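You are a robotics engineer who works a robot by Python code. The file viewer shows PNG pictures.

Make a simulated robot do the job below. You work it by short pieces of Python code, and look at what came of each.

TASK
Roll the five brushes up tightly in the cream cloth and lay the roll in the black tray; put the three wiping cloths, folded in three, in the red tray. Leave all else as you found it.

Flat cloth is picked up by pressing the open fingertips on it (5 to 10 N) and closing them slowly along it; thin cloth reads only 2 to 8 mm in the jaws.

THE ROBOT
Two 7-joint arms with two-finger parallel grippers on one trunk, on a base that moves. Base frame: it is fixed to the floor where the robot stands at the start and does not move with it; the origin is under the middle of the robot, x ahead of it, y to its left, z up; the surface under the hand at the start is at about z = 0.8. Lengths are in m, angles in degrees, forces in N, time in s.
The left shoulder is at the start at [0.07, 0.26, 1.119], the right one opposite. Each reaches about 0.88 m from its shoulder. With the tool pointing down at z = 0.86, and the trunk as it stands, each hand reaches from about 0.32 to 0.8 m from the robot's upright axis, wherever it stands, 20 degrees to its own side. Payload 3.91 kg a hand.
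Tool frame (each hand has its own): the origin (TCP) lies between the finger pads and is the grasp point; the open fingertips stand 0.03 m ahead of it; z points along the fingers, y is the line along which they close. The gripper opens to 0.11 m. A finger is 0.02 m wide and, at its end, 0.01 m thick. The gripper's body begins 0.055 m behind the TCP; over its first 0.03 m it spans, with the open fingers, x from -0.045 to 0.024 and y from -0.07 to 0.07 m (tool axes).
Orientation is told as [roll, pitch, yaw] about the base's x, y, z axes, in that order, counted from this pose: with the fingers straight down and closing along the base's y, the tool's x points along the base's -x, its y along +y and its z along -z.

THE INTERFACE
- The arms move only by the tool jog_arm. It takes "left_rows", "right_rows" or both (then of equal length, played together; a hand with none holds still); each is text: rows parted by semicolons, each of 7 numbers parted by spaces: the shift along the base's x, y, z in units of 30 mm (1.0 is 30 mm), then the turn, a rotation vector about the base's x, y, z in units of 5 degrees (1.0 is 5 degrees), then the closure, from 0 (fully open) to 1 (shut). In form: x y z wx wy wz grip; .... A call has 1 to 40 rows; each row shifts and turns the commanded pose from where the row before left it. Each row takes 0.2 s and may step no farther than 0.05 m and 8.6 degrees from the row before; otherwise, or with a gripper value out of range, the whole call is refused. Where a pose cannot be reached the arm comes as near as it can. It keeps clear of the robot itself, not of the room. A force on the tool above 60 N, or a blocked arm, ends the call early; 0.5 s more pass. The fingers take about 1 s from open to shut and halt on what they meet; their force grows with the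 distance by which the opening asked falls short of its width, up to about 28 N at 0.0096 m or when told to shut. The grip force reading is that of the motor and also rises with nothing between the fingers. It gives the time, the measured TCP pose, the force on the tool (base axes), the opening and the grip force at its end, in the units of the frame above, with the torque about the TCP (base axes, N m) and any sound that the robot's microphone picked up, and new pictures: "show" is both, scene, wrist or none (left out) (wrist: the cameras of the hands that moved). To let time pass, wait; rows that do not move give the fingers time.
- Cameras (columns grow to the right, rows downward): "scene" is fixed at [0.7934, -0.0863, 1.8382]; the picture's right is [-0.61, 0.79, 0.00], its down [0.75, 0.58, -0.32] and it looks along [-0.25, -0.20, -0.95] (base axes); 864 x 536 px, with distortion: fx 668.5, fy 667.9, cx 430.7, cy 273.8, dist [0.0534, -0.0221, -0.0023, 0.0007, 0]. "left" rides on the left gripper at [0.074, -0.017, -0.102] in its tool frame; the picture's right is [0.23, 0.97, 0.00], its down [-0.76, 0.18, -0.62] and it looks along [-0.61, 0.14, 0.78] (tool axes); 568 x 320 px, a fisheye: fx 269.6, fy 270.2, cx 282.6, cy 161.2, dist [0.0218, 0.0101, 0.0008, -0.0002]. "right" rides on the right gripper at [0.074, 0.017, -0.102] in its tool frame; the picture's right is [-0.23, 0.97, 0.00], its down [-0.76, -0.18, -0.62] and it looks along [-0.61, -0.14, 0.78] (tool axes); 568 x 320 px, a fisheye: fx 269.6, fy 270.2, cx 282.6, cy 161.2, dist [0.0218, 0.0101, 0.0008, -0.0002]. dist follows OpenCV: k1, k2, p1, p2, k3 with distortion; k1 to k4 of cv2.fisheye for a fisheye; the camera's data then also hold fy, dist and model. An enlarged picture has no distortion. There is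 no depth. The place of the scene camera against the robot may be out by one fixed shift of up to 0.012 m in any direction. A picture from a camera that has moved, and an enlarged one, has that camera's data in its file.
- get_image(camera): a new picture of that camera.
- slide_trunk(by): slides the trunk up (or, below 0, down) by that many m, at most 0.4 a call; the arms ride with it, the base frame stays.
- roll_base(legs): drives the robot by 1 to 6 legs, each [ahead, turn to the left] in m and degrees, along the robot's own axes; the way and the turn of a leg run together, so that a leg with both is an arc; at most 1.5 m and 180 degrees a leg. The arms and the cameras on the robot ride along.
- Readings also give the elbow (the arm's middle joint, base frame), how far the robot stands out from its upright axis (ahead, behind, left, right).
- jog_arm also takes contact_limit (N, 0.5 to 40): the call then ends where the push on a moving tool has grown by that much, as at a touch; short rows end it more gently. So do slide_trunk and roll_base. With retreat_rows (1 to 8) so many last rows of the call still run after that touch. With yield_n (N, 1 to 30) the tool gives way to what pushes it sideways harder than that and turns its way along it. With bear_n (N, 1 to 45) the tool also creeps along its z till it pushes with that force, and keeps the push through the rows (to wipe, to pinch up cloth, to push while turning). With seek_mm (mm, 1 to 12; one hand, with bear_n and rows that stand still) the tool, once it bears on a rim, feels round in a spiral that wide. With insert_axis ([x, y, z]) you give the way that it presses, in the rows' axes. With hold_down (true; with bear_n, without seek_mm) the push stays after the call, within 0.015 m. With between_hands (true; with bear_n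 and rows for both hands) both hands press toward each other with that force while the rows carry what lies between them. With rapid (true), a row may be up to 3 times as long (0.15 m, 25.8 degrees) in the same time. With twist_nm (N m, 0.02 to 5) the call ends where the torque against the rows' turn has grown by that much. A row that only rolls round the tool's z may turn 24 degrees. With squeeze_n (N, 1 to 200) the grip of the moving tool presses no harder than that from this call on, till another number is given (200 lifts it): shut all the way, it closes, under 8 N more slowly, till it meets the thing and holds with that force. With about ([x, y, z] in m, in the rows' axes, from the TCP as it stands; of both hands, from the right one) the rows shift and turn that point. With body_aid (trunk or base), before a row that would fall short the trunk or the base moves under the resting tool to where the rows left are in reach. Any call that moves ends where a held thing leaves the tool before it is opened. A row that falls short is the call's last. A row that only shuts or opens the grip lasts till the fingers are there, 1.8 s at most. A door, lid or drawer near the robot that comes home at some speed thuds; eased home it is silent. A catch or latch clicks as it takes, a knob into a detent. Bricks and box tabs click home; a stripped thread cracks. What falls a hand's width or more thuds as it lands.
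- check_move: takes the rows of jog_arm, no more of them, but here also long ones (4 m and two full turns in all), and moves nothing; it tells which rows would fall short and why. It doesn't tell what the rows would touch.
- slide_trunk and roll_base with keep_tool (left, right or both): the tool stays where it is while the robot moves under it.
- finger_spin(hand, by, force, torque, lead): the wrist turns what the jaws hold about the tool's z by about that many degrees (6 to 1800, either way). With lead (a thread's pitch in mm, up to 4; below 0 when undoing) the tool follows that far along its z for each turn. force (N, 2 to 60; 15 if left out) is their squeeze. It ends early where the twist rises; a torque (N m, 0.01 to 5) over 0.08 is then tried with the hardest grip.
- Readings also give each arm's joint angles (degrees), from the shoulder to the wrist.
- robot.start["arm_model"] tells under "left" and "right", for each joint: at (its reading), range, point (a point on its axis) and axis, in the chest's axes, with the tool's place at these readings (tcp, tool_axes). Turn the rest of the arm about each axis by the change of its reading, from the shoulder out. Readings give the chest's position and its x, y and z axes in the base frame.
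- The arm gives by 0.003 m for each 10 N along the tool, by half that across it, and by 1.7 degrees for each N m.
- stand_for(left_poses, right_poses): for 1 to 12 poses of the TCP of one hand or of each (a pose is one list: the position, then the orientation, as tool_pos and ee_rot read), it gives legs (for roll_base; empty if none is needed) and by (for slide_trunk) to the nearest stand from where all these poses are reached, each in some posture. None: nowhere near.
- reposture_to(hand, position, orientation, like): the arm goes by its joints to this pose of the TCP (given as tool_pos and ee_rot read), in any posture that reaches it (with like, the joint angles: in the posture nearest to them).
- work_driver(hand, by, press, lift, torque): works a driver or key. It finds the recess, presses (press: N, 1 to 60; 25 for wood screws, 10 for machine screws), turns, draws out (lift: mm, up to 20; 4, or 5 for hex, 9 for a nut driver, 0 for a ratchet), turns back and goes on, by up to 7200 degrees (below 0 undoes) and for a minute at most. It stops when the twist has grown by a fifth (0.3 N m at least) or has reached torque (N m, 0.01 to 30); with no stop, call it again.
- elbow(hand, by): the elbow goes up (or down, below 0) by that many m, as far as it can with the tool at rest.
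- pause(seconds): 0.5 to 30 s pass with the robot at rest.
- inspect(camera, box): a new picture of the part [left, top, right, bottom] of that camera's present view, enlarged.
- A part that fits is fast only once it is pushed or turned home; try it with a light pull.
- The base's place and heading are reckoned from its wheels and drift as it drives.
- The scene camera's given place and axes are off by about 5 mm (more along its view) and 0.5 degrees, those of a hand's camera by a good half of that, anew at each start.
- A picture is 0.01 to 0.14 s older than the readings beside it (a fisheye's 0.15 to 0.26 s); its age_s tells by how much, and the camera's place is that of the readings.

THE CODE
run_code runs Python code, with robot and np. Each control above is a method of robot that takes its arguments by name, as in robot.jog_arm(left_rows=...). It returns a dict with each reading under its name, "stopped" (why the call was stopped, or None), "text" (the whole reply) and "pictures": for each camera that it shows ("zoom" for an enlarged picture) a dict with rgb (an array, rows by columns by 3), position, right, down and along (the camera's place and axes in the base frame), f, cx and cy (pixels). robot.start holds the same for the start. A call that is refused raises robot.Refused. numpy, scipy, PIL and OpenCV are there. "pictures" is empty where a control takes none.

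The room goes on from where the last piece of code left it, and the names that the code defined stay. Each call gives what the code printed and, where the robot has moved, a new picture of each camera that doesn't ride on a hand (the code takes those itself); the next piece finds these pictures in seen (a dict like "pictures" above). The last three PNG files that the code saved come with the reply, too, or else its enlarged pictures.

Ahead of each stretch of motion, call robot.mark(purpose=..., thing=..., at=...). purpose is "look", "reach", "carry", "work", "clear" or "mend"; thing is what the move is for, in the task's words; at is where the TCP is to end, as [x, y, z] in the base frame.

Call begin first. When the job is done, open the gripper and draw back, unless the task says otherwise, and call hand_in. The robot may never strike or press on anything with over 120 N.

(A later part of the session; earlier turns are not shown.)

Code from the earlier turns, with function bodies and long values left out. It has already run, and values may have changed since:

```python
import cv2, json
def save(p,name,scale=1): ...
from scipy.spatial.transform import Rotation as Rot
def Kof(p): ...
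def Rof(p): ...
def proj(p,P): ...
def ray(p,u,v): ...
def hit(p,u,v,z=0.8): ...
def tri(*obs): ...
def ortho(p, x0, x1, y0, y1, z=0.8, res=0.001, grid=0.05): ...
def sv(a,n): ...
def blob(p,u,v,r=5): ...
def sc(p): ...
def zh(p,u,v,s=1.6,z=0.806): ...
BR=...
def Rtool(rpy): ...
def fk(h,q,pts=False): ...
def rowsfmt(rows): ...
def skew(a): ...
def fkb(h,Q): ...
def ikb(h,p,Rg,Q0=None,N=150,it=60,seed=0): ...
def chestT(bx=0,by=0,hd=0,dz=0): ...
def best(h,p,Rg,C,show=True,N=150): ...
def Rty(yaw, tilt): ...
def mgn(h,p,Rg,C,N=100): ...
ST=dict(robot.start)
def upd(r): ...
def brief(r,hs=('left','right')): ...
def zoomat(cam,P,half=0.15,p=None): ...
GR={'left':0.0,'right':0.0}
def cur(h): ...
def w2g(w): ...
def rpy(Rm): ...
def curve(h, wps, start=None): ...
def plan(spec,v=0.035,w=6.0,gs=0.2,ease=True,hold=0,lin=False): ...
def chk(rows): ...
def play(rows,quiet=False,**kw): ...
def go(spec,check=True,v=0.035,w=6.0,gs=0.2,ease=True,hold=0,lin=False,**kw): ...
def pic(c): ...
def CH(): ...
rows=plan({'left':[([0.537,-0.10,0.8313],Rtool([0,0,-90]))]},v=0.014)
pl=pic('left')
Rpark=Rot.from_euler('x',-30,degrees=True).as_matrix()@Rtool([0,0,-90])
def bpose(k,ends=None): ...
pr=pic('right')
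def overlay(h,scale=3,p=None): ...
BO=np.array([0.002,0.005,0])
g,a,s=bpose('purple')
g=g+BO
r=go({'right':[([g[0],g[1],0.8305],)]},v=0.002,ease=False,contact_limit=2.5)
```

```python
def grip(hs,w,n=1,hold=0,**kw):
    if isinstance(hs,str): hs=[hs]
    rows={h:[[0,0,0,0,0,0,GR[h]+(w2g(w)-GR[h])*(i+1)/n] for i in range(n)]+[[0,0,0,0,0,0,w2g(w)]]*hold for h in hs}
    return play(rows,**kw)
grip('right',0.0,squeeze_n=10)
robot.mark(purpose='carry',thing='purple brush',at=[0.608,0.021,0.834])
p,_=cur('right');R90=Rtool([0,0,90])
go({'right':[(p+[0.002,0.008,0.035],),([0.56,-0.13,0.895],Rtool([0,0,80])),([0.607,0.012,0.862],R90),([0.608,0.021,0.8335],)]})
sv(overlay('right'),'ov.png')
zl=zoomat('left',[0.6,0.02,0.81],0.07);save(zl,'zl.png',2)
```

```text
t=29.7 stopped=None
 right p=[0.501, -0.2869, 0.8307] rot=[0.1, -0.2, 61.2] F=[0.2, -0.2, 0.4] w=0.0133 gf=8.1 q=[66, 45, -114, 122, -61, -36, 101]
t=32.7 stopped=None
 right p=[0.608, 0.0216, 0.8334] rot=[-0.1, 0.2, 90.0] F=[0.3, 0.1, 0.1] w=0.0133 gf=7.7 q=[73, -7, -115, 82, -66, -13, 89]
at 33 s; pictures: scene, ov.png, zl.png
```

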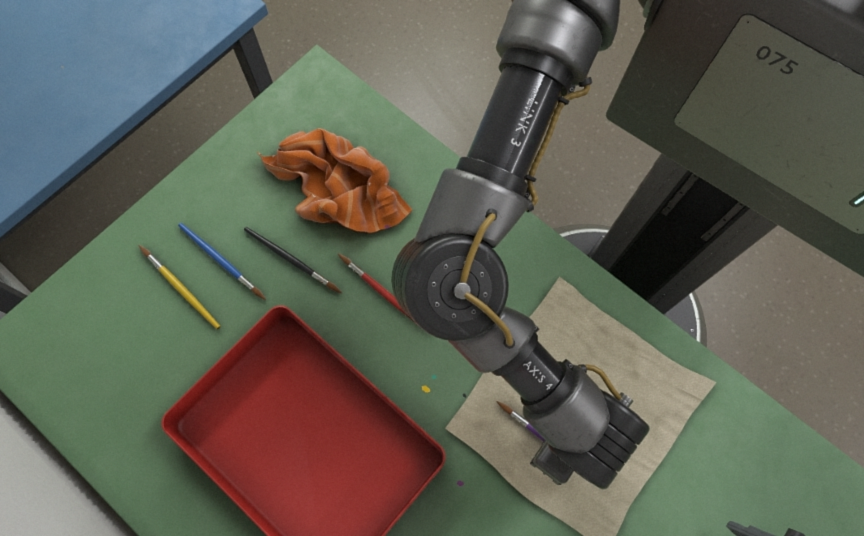

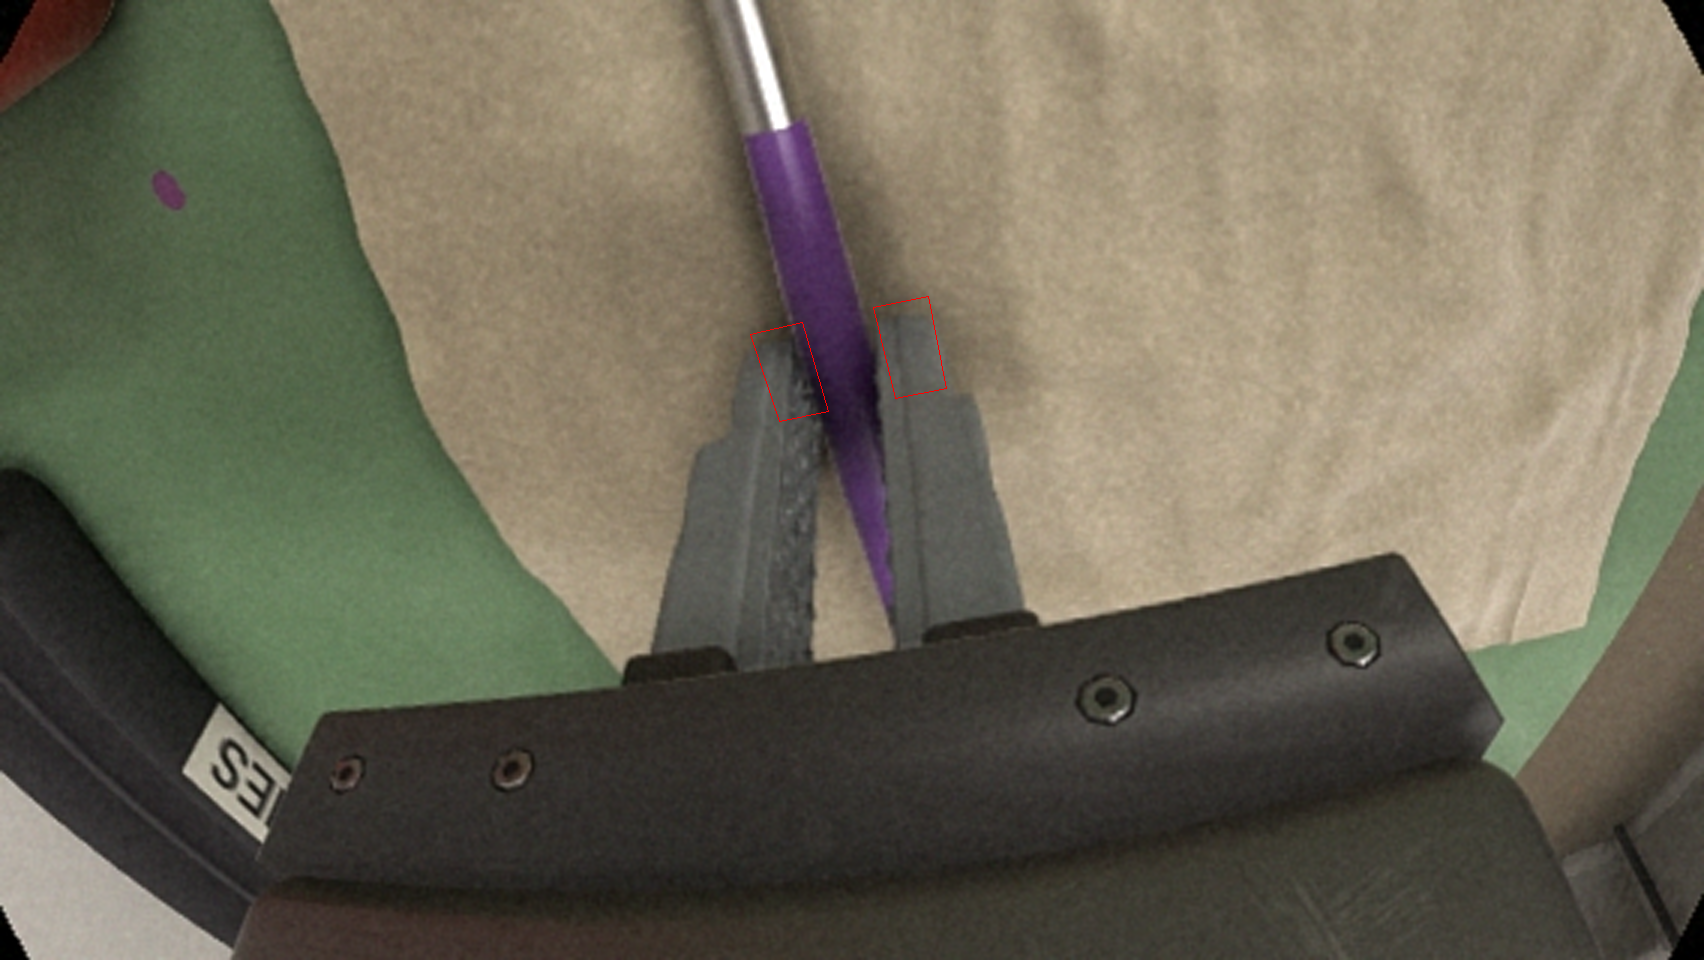

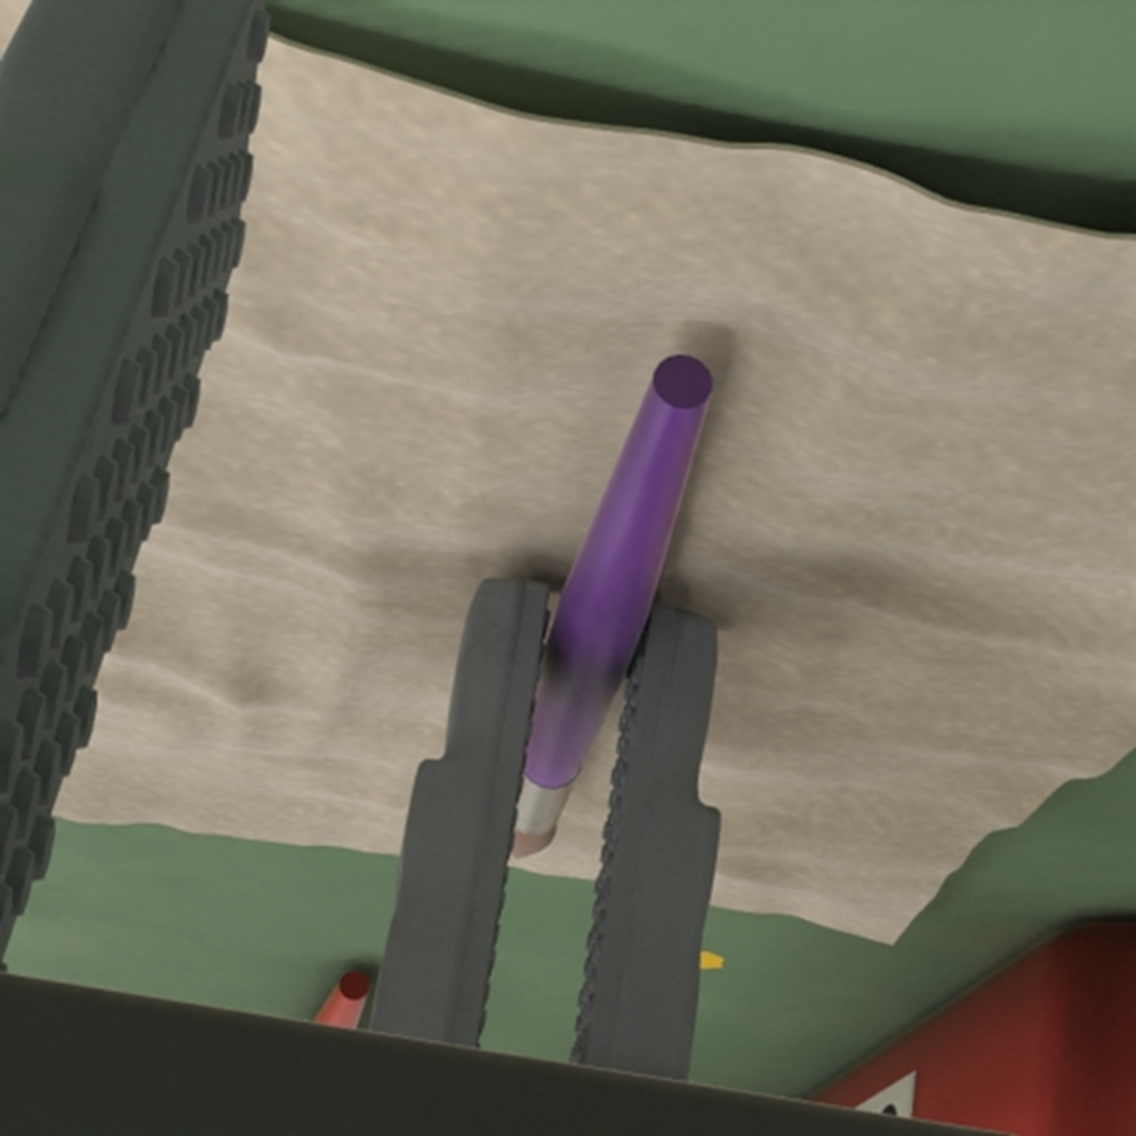

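```python
def release_to(k,wopen=0.021):
    p,_=cur('right')
    robot.mark(purpose='clear',thing='brush',at=list(p+[0,0,0.03]))
    grip('right',wopen,quiet=True)
    g,a,s=bpose(k);g=g+BO;Rg=Rtool([0,0,a])
    robot.mark(purpose='reach',thing=k+' brush',at=[g[0],g[1],0.8315])
    mid=np.array([min(0.6,g[0]),(p[1]+g[1])/2,0.91])
    wp=[(p+[0,-0.002,0.03],),(mid,None,0.036)]
    if g[0]>0.65: wp+=[([g[0]-0.03,g[1]+0.04,0.91],Rg)]
    wp+=[([g[0],g[1]+0.003,0.862],Rg),([g[0],g[1],0.8315],)]
    go({'right':wp},v=0.04);return s
def carry(k,x,z,s):
    grip('right',0.0,squeeze_n=10)
    y=0.015-0.006*s
    robot.mark(purpose='carry',thing=k+' brush',at=[x,y,z])
    p,_=cur('right')
    wp=[(p+[0,0.003,0.035],)]
    if p[0]>0.65: wp+=[([p[0]-0.04,p[1]+0.03,0.91],)]
    wp+=[([0.6,(p[1]+y)/2+0.03,0.91],R90),([x,y-0.008,z+0.03],R90),([x,y,z],)]
    go({'right':wp},v=0.04)
s=release_to('red')
sv(overlay('right',2),'ov.png')
zl=zoomat('left',[0.6,0.02,0.81],0.07);save(zl,'zl.png',1.5)
sv(ortho(zoomat('scene',[0.6,0.02,0.81],0.12),0.5,0.72,-0.15,0.18,z=0.809,res=0.0003,grid=0.02),'os.png')
```

```text
t=36.3 stopped=None
 right p=[0.583, -0.324, 0.831] rot=[0.2, 0.1, 86.9] F=[0.2, -0.1, 0.1] w=0.0353 gf=0.1 q=[74, 46, -119, 109, -55, -22, 62]
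at 36 s; pictures: scene, ov.png, zl.png, os.png
```

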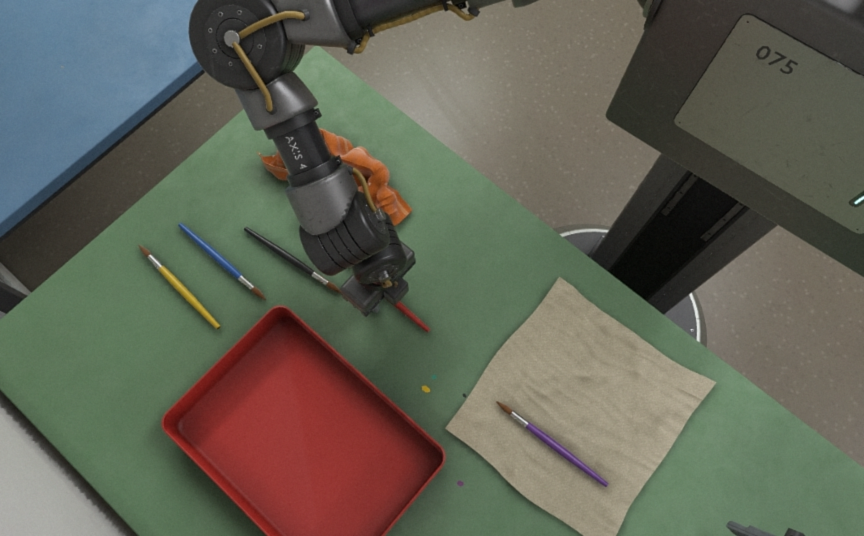

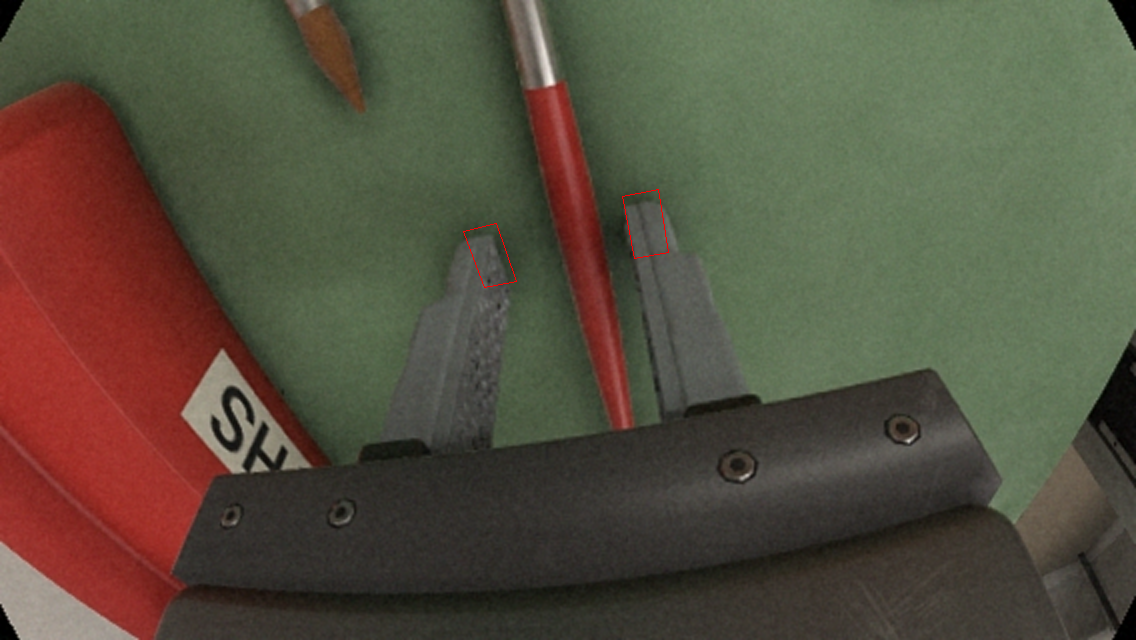

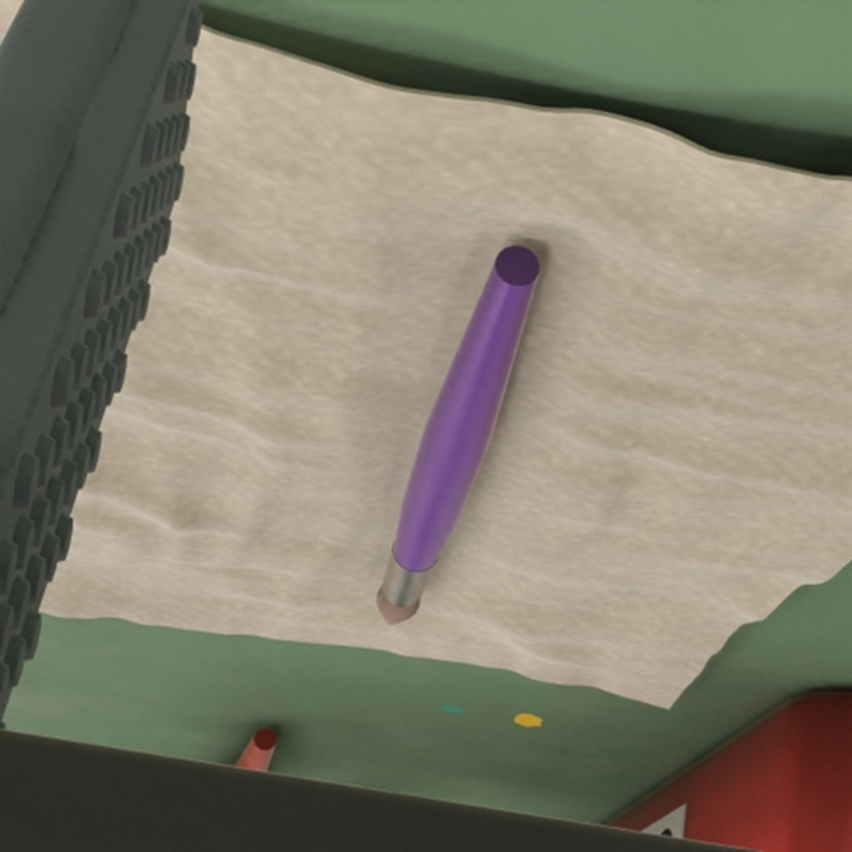

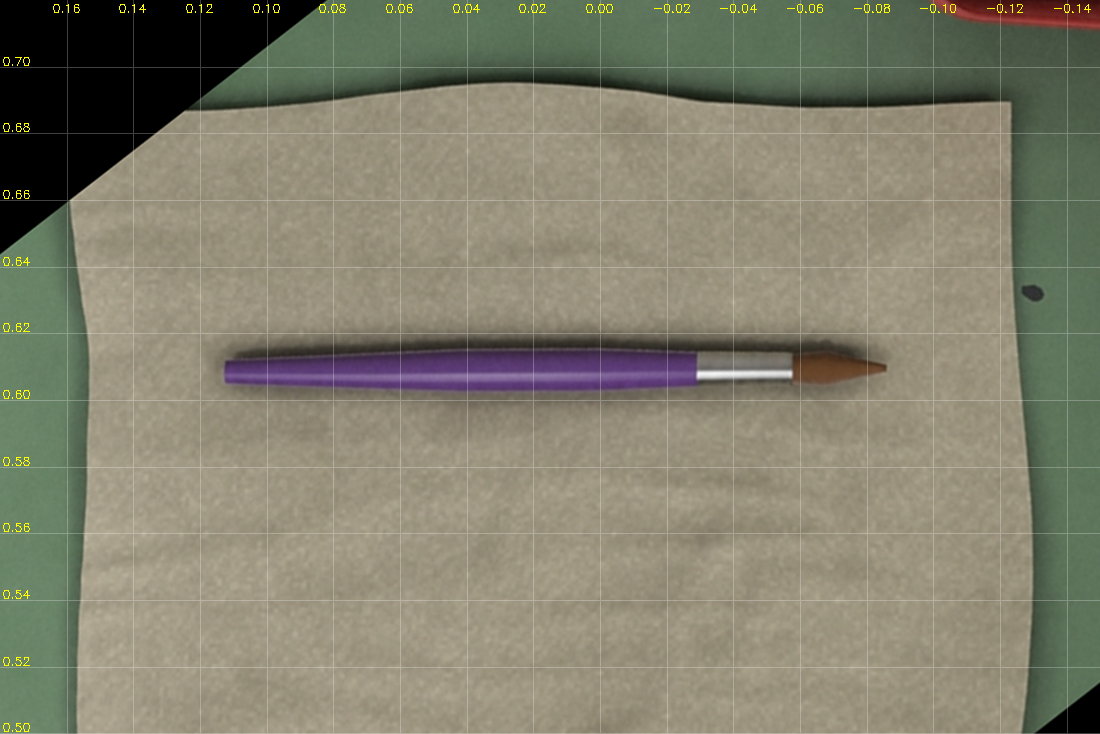

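```python
carry('red',0.581,0.8325,s)
s=release_to('black',0.018)
def look():
    sv(overlay('right',2),'ov.png')
    zl=zoomat('left',[0.6,0.02,0.81],0.07);save(zl,'zl.png',1.5)
    sv(ortho(zoomat('scene',[0.6,0.02,0.81],0.12),0.52,0.72,-0.15,0.18,z=0.809,res=0.0003,grid=0.02),'os.png')
look()
```

```text
t=38.6 stopped=None
 right p=[0.5828, -0.3236, 0.8314] rot=[0.2, 0.0, 86.9] F=[0.4, 0.0, 0.1] w=0.013 gf=8.2 q=[74, 46, -118, 109, -55, -22, 62]
t=41.6 stopped=None
 right p=[0.5809, 0.021, 0.8329] rot=[-0.1, 0.1, 89.6] F=[0.3, -0.3, 0.0] w=0.013 gf=8.2 q=[72, -6, -114, 87, -67, -17, 94]
t=46.2 stopped=None
 right p=[0.6302, -0.4864, 0.8319] rot=[0.0, -0.1, 93.6] F=[0.2, -0.1, 0.3] w=0.0357 gf=0.1 q=[78, 58, -122, 89, -48, -5, 27]
at 46 s; pictures: scene, ov.png, zl.png, os.png
```

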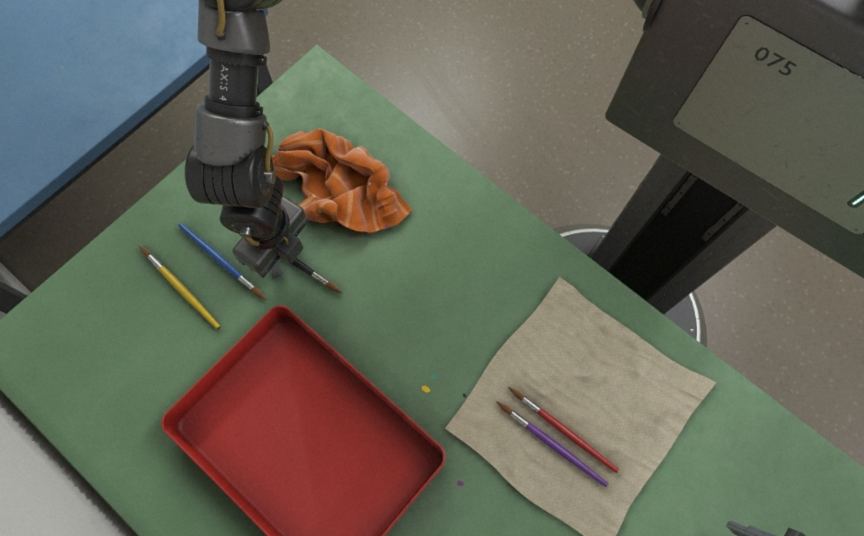

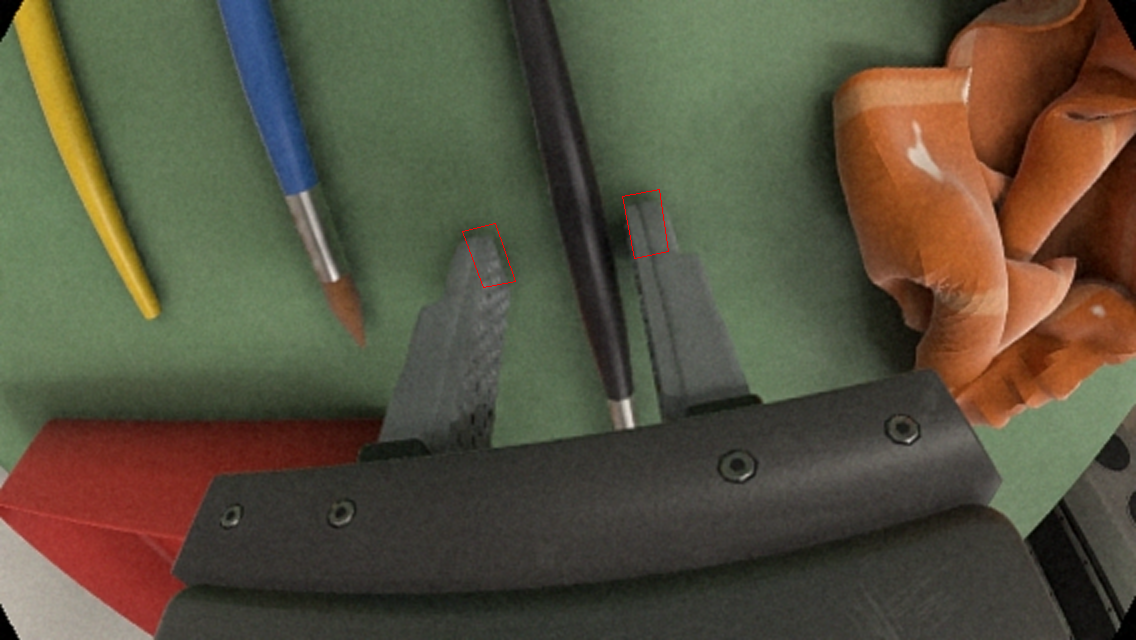

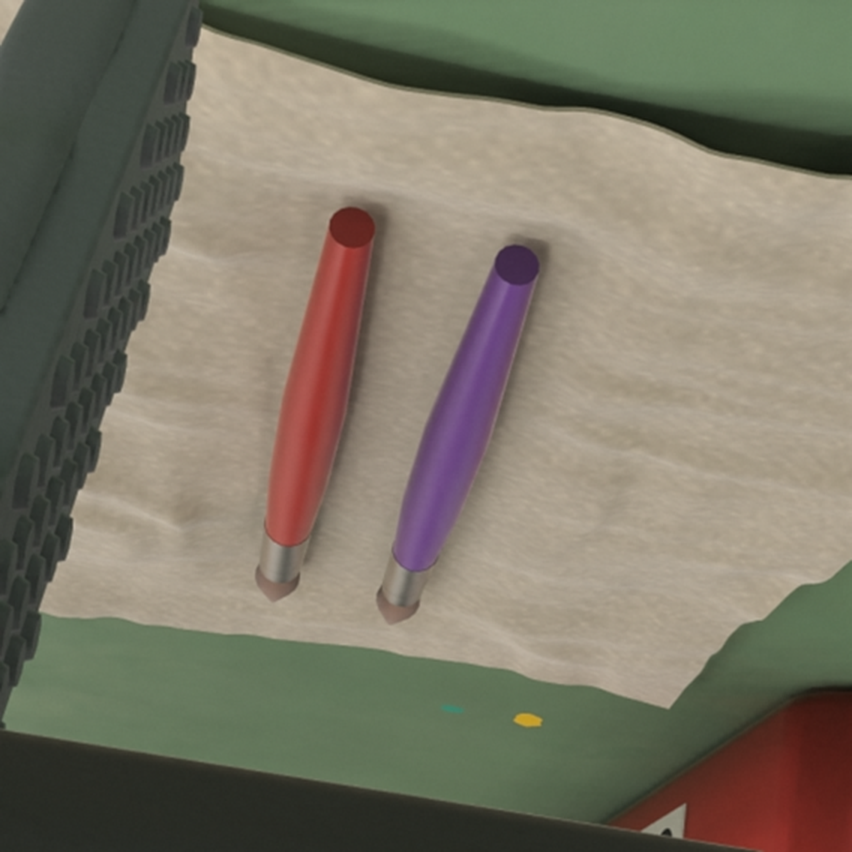

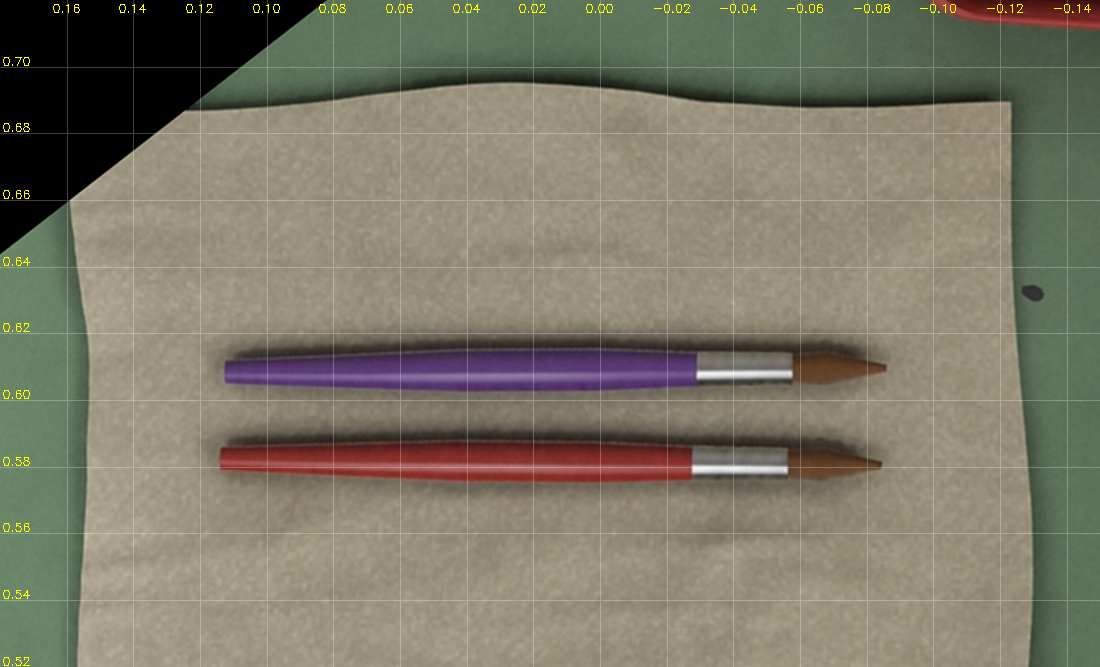

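```python
BO=np.array([0.0005,0.005,0])
carry('black',0.5945,0.8455,s)
zl=zoomat('left',[0.6,0.02,0.81],0.07);save(zl,'zl0.png',1.5)
```

```text
t=48.3 stopped=None
 right p=[0.6307, -0.4862, 0.8319] rot=[0.0, -0.1, 93.8] F=[-0.1, -0.2, 0.3] w=0.0139 gf=8.0 q=[78, 58, -122, 89, -48, -5, 27]
t=52.1 stopped=None
 right p=[0.594, 0.01, 0.8456] rot=[-0.1, 0.1, 90.1] F=[0.1, -0.2, 0.1] w=0.0139 gf=8.0 q=[74, -4, -114, 88, -67, -15, 93]
at 52 s; pictures: scene, zl0.png
```

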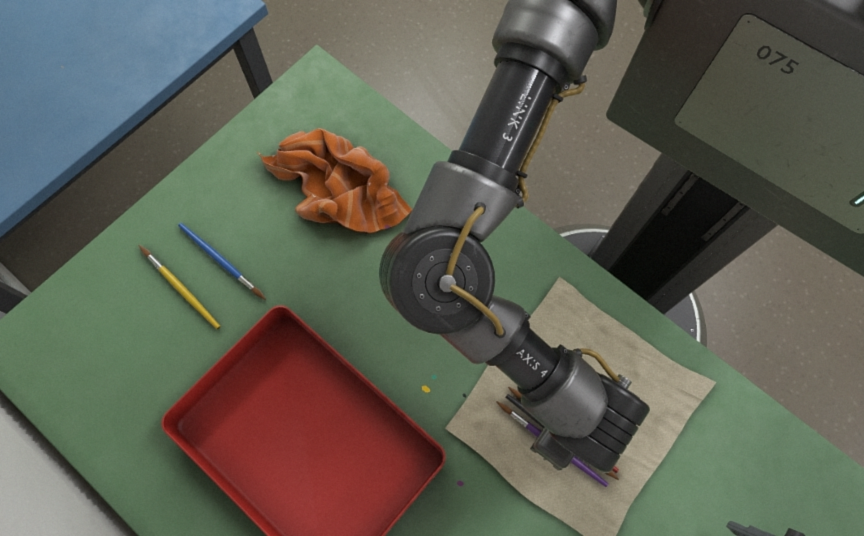

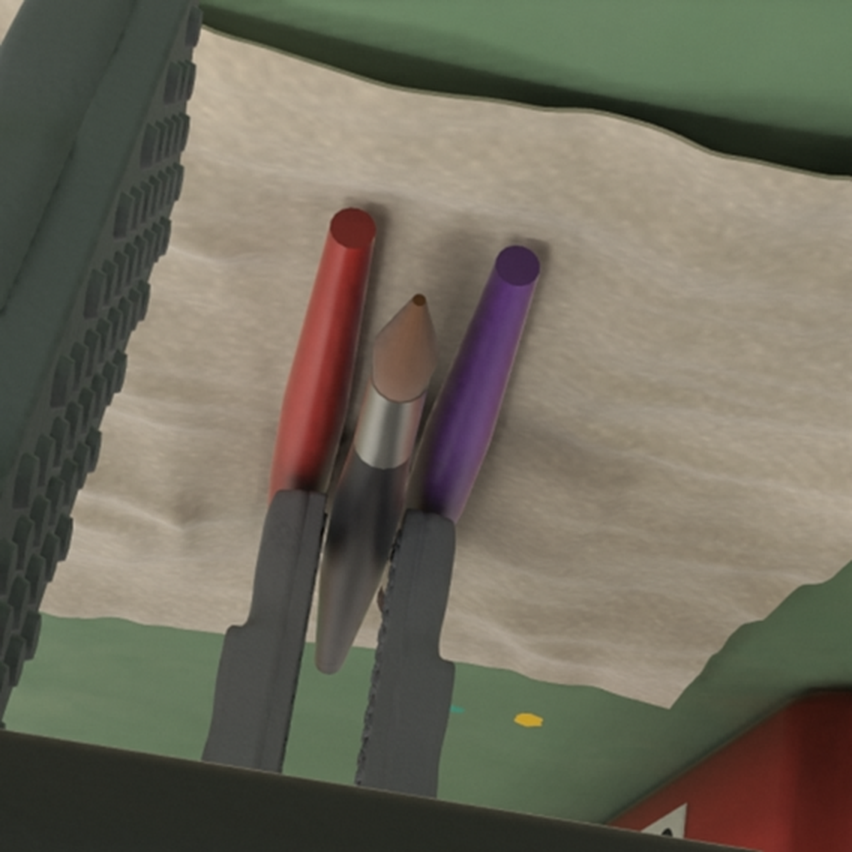

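```python
s=release_to('blue',0.019)
look()
```

```text
t=57.1 stopped=None
 right p=[0.6991, -0.5752, 0.8311] rot=[-0.2, -0.1, 87.0] F=[0.3, -0.1, 0.3] w=0.036 gf=0.0 q=[75, 51, -120, 57, -49, 13, 17]
at 57 s; pictures: scene, ov.png, zl.png, os.png
```

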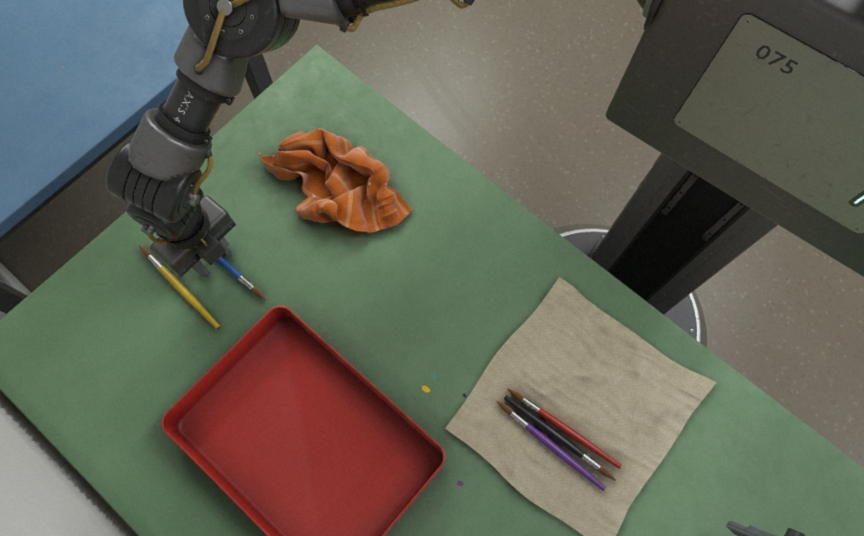

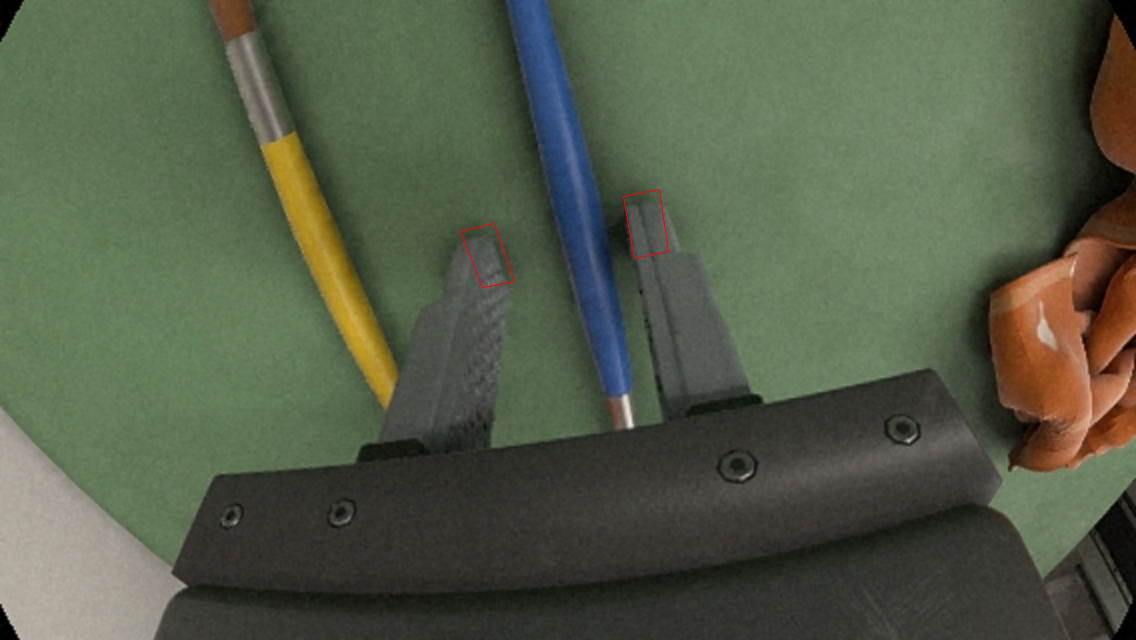

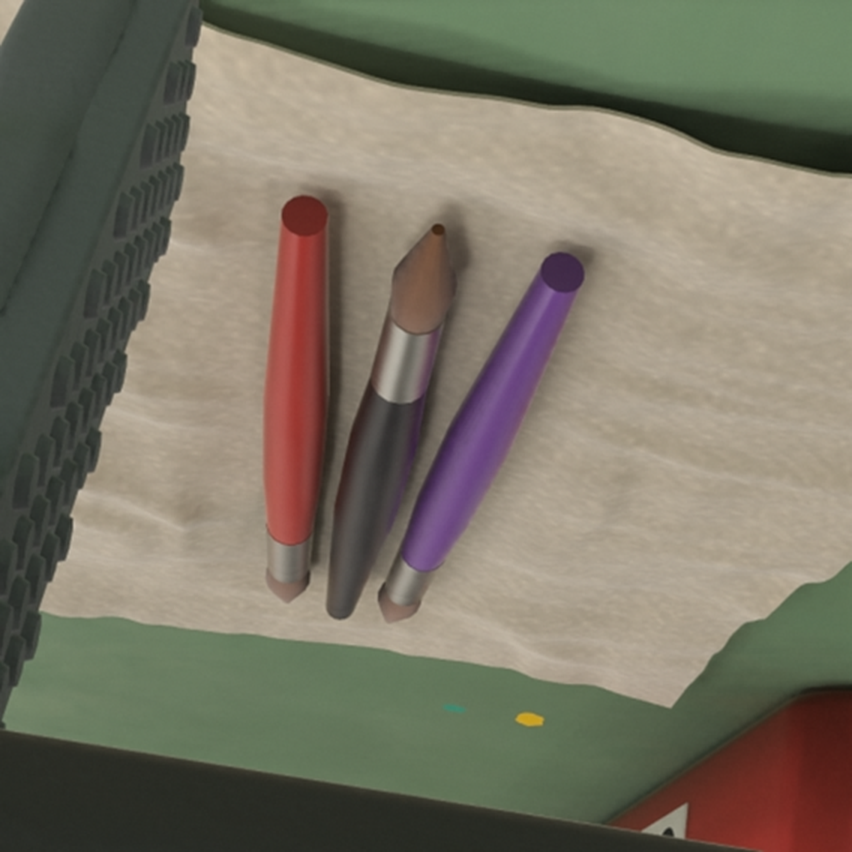

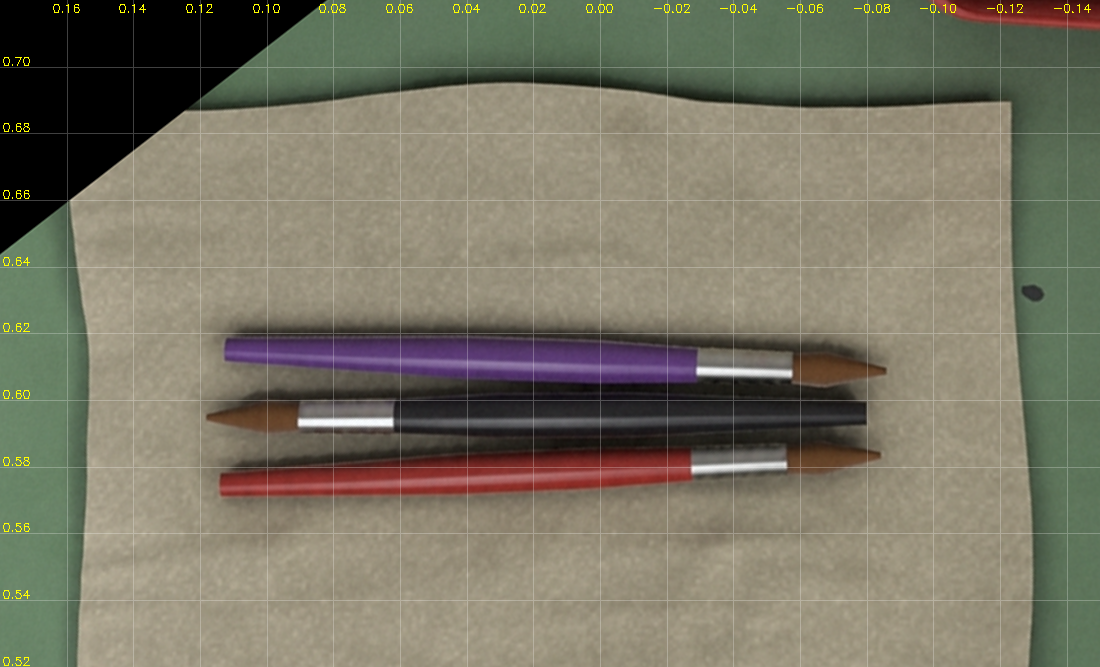

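```python
BO=np.array([-0.001,0.005,0])
R90=Rtool([0,0,89])
carry('blue',0.6035,0.8465,s)
zl=zoomat('left',[0.6,0.02,0.81],0.07);save(zl,'zl0.png',1.5)
```

```text
t=59.1 stopped=None
 right p=[0.6996, -0.575, 0.8312] rot=[-0.2, -0.1, 87.0] F=[0.2, 0.0, 0.3] w=0.0133 gf=7.9 q=[75, 51, -120, 57, -49, 13, 16]
t=63.4 stopped=None
 right p=[0.6032, 0.0095, 0.8473] rot=[0.2, -0.2, 89.1] F=[0.3, 0.0, 0.1] w=0.0133 gf=7.6 q=[75, -4, -113, 87, -67, -14, 92]
at 63 s; pictures: scene, zl0.png
```

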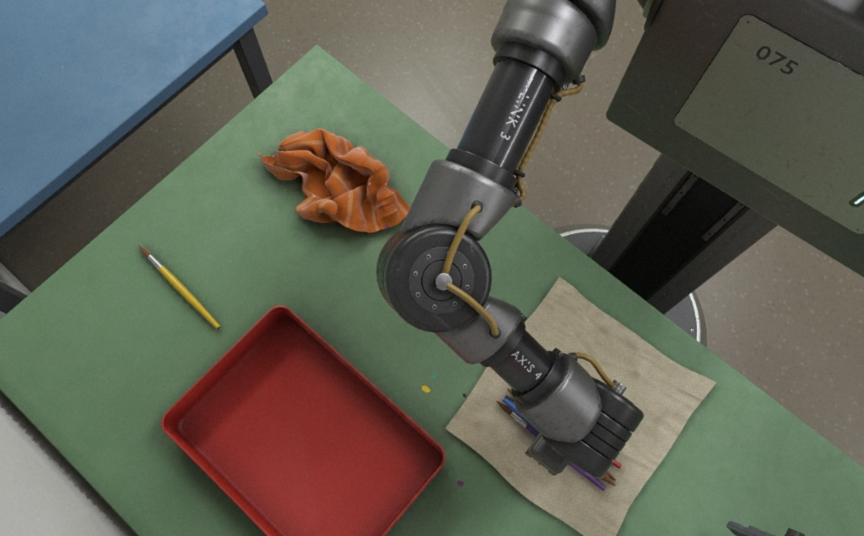

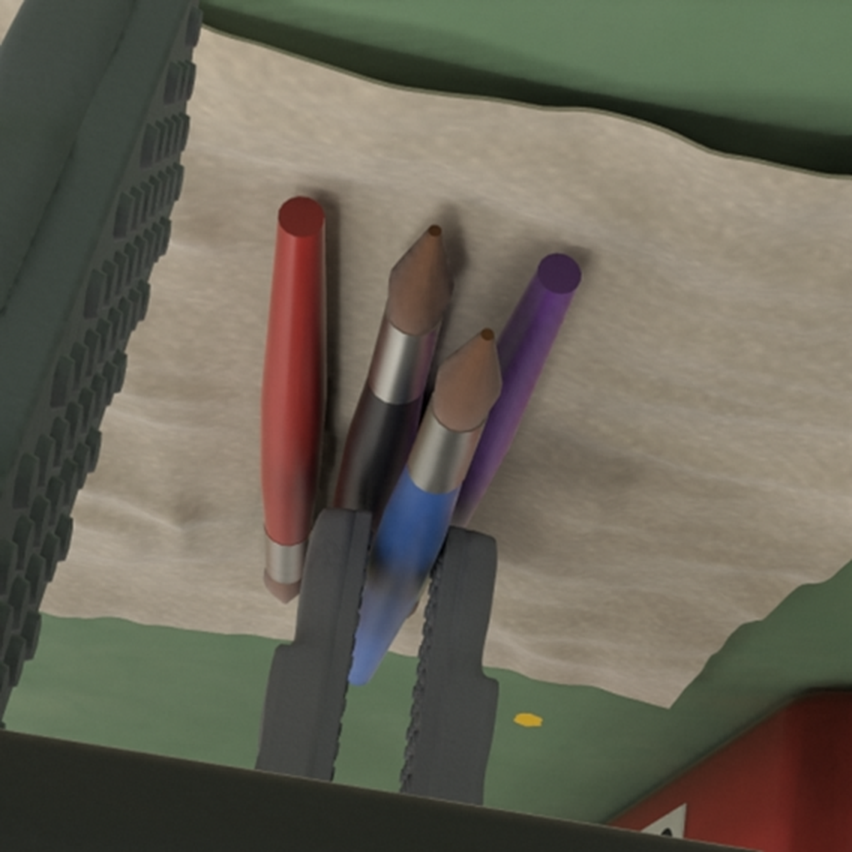

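```python
try:
    s=release_to('yellow',0.018)
except RuntimeError as e: print(e)
look()
```

```text
t=68.7 stopped=None
 right p=[0.774, -0.5901, 0.8316] rot=[0.0, -0.1, 83.8] F=[0.2, 0.1, 0.3] w=0.0363 gf=0.1 q=[68, 30, -146, 14, -35, 50, 29]
at 69 s; pictures: scene, ov.png, zl.png, os.png
```

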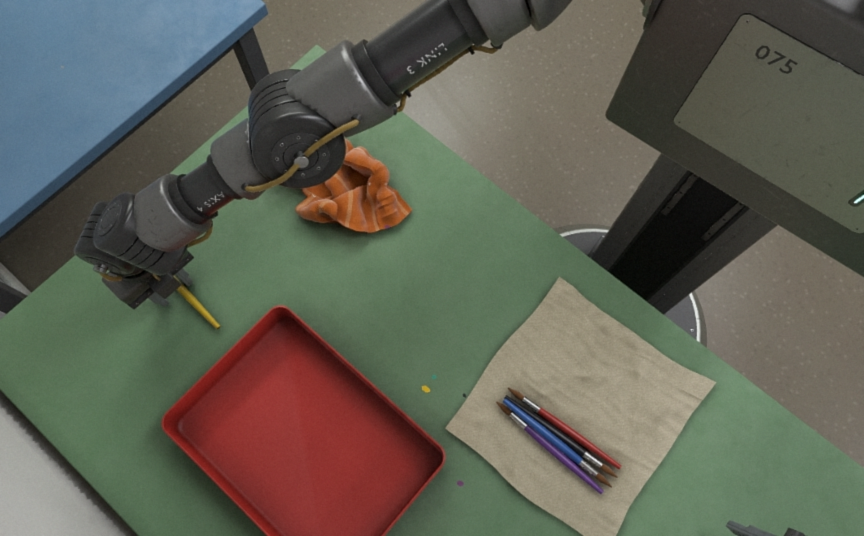

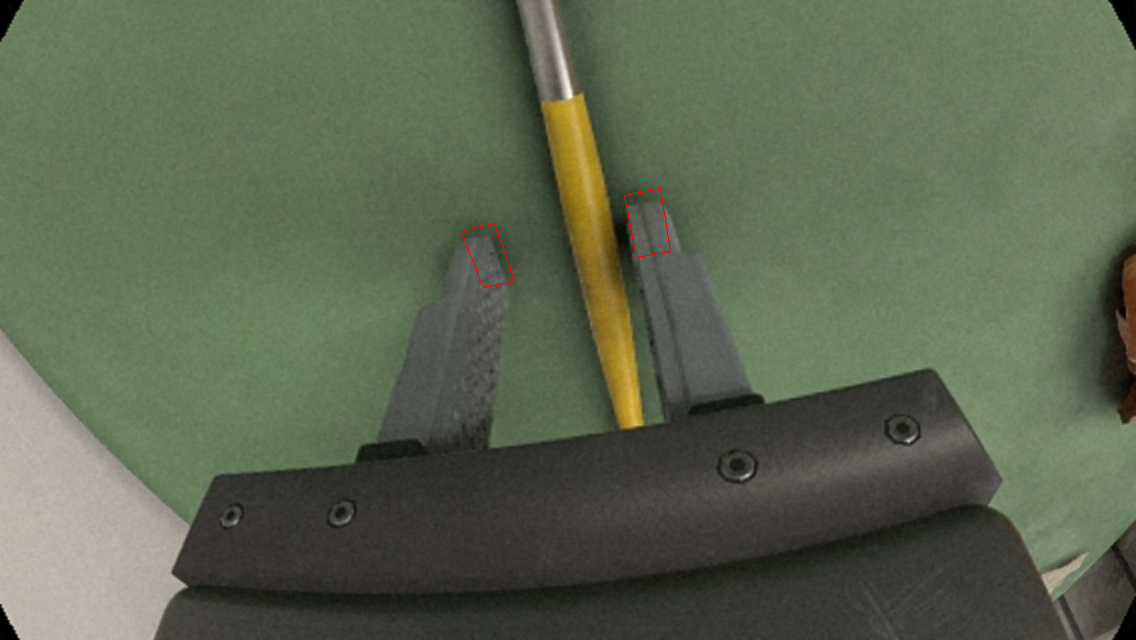

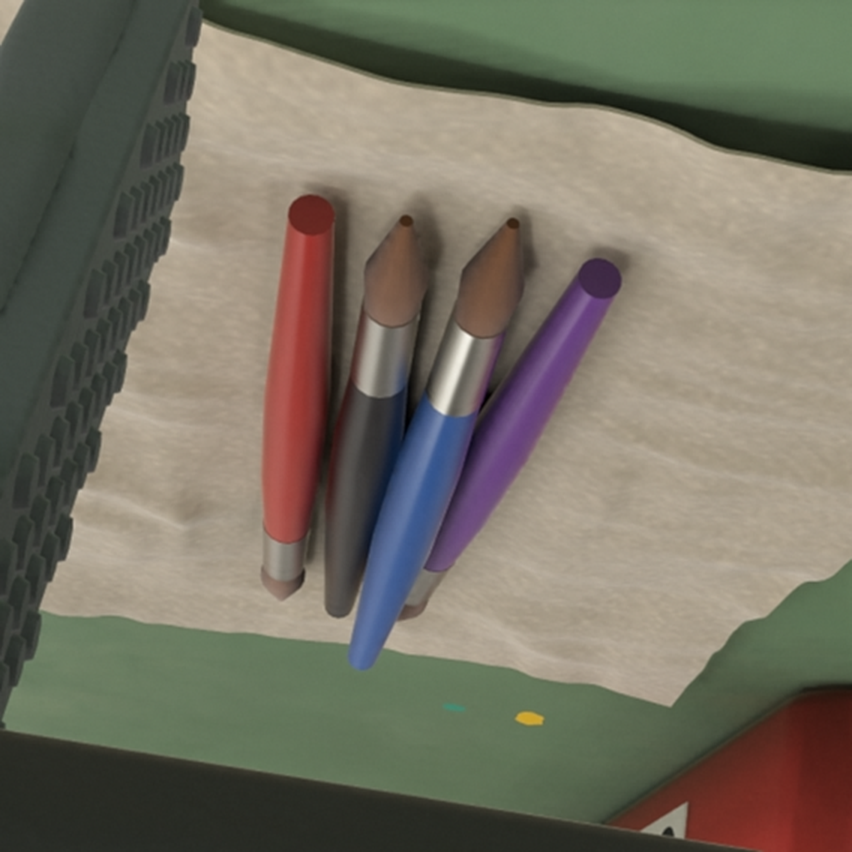

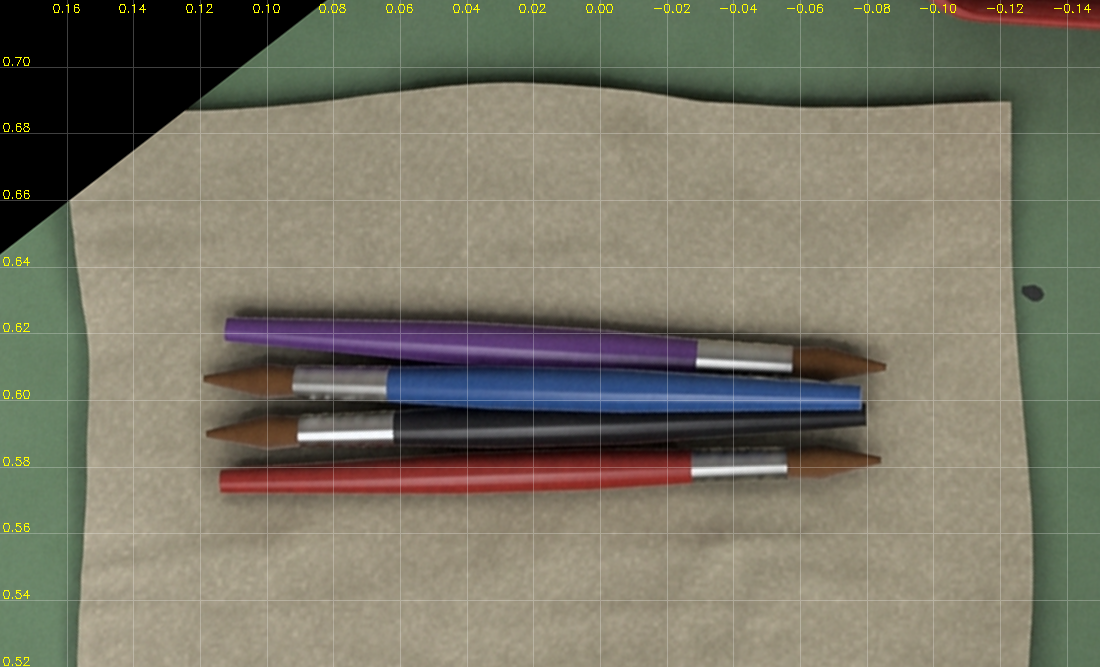

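```python
R90=Rtool([0,0,91.5])
try:
    carry('yellow',0.587,0.853,s)
except RuntimeError as e: print(e)
zl=zoomat('left',[0.6,0.02,0.81],0.07);save(zl,'zl0.png',1.5)
```

```text
t=71.1 stopped=None
 right p=[0.774, -0.5903, 0.8318] rot=[0.1, 0.0, 83.7] F=[0.3, 0.1, 0.8] w=0.013 gf=8.2 q=[68, 30, -146, 14, -34, 50, 30]
t=75.5 stopped=None
 right p=[0.5863, 0.0212, 0.8528] rot=[-0.2, 0.0, 91.6] F=[0.3, 0.2, 0.3] w=0.013 gf=8.5 q=[76, -6, -115, 89, -67, -14, 94]
at 76 s; pictures: scene, zl0.png
```

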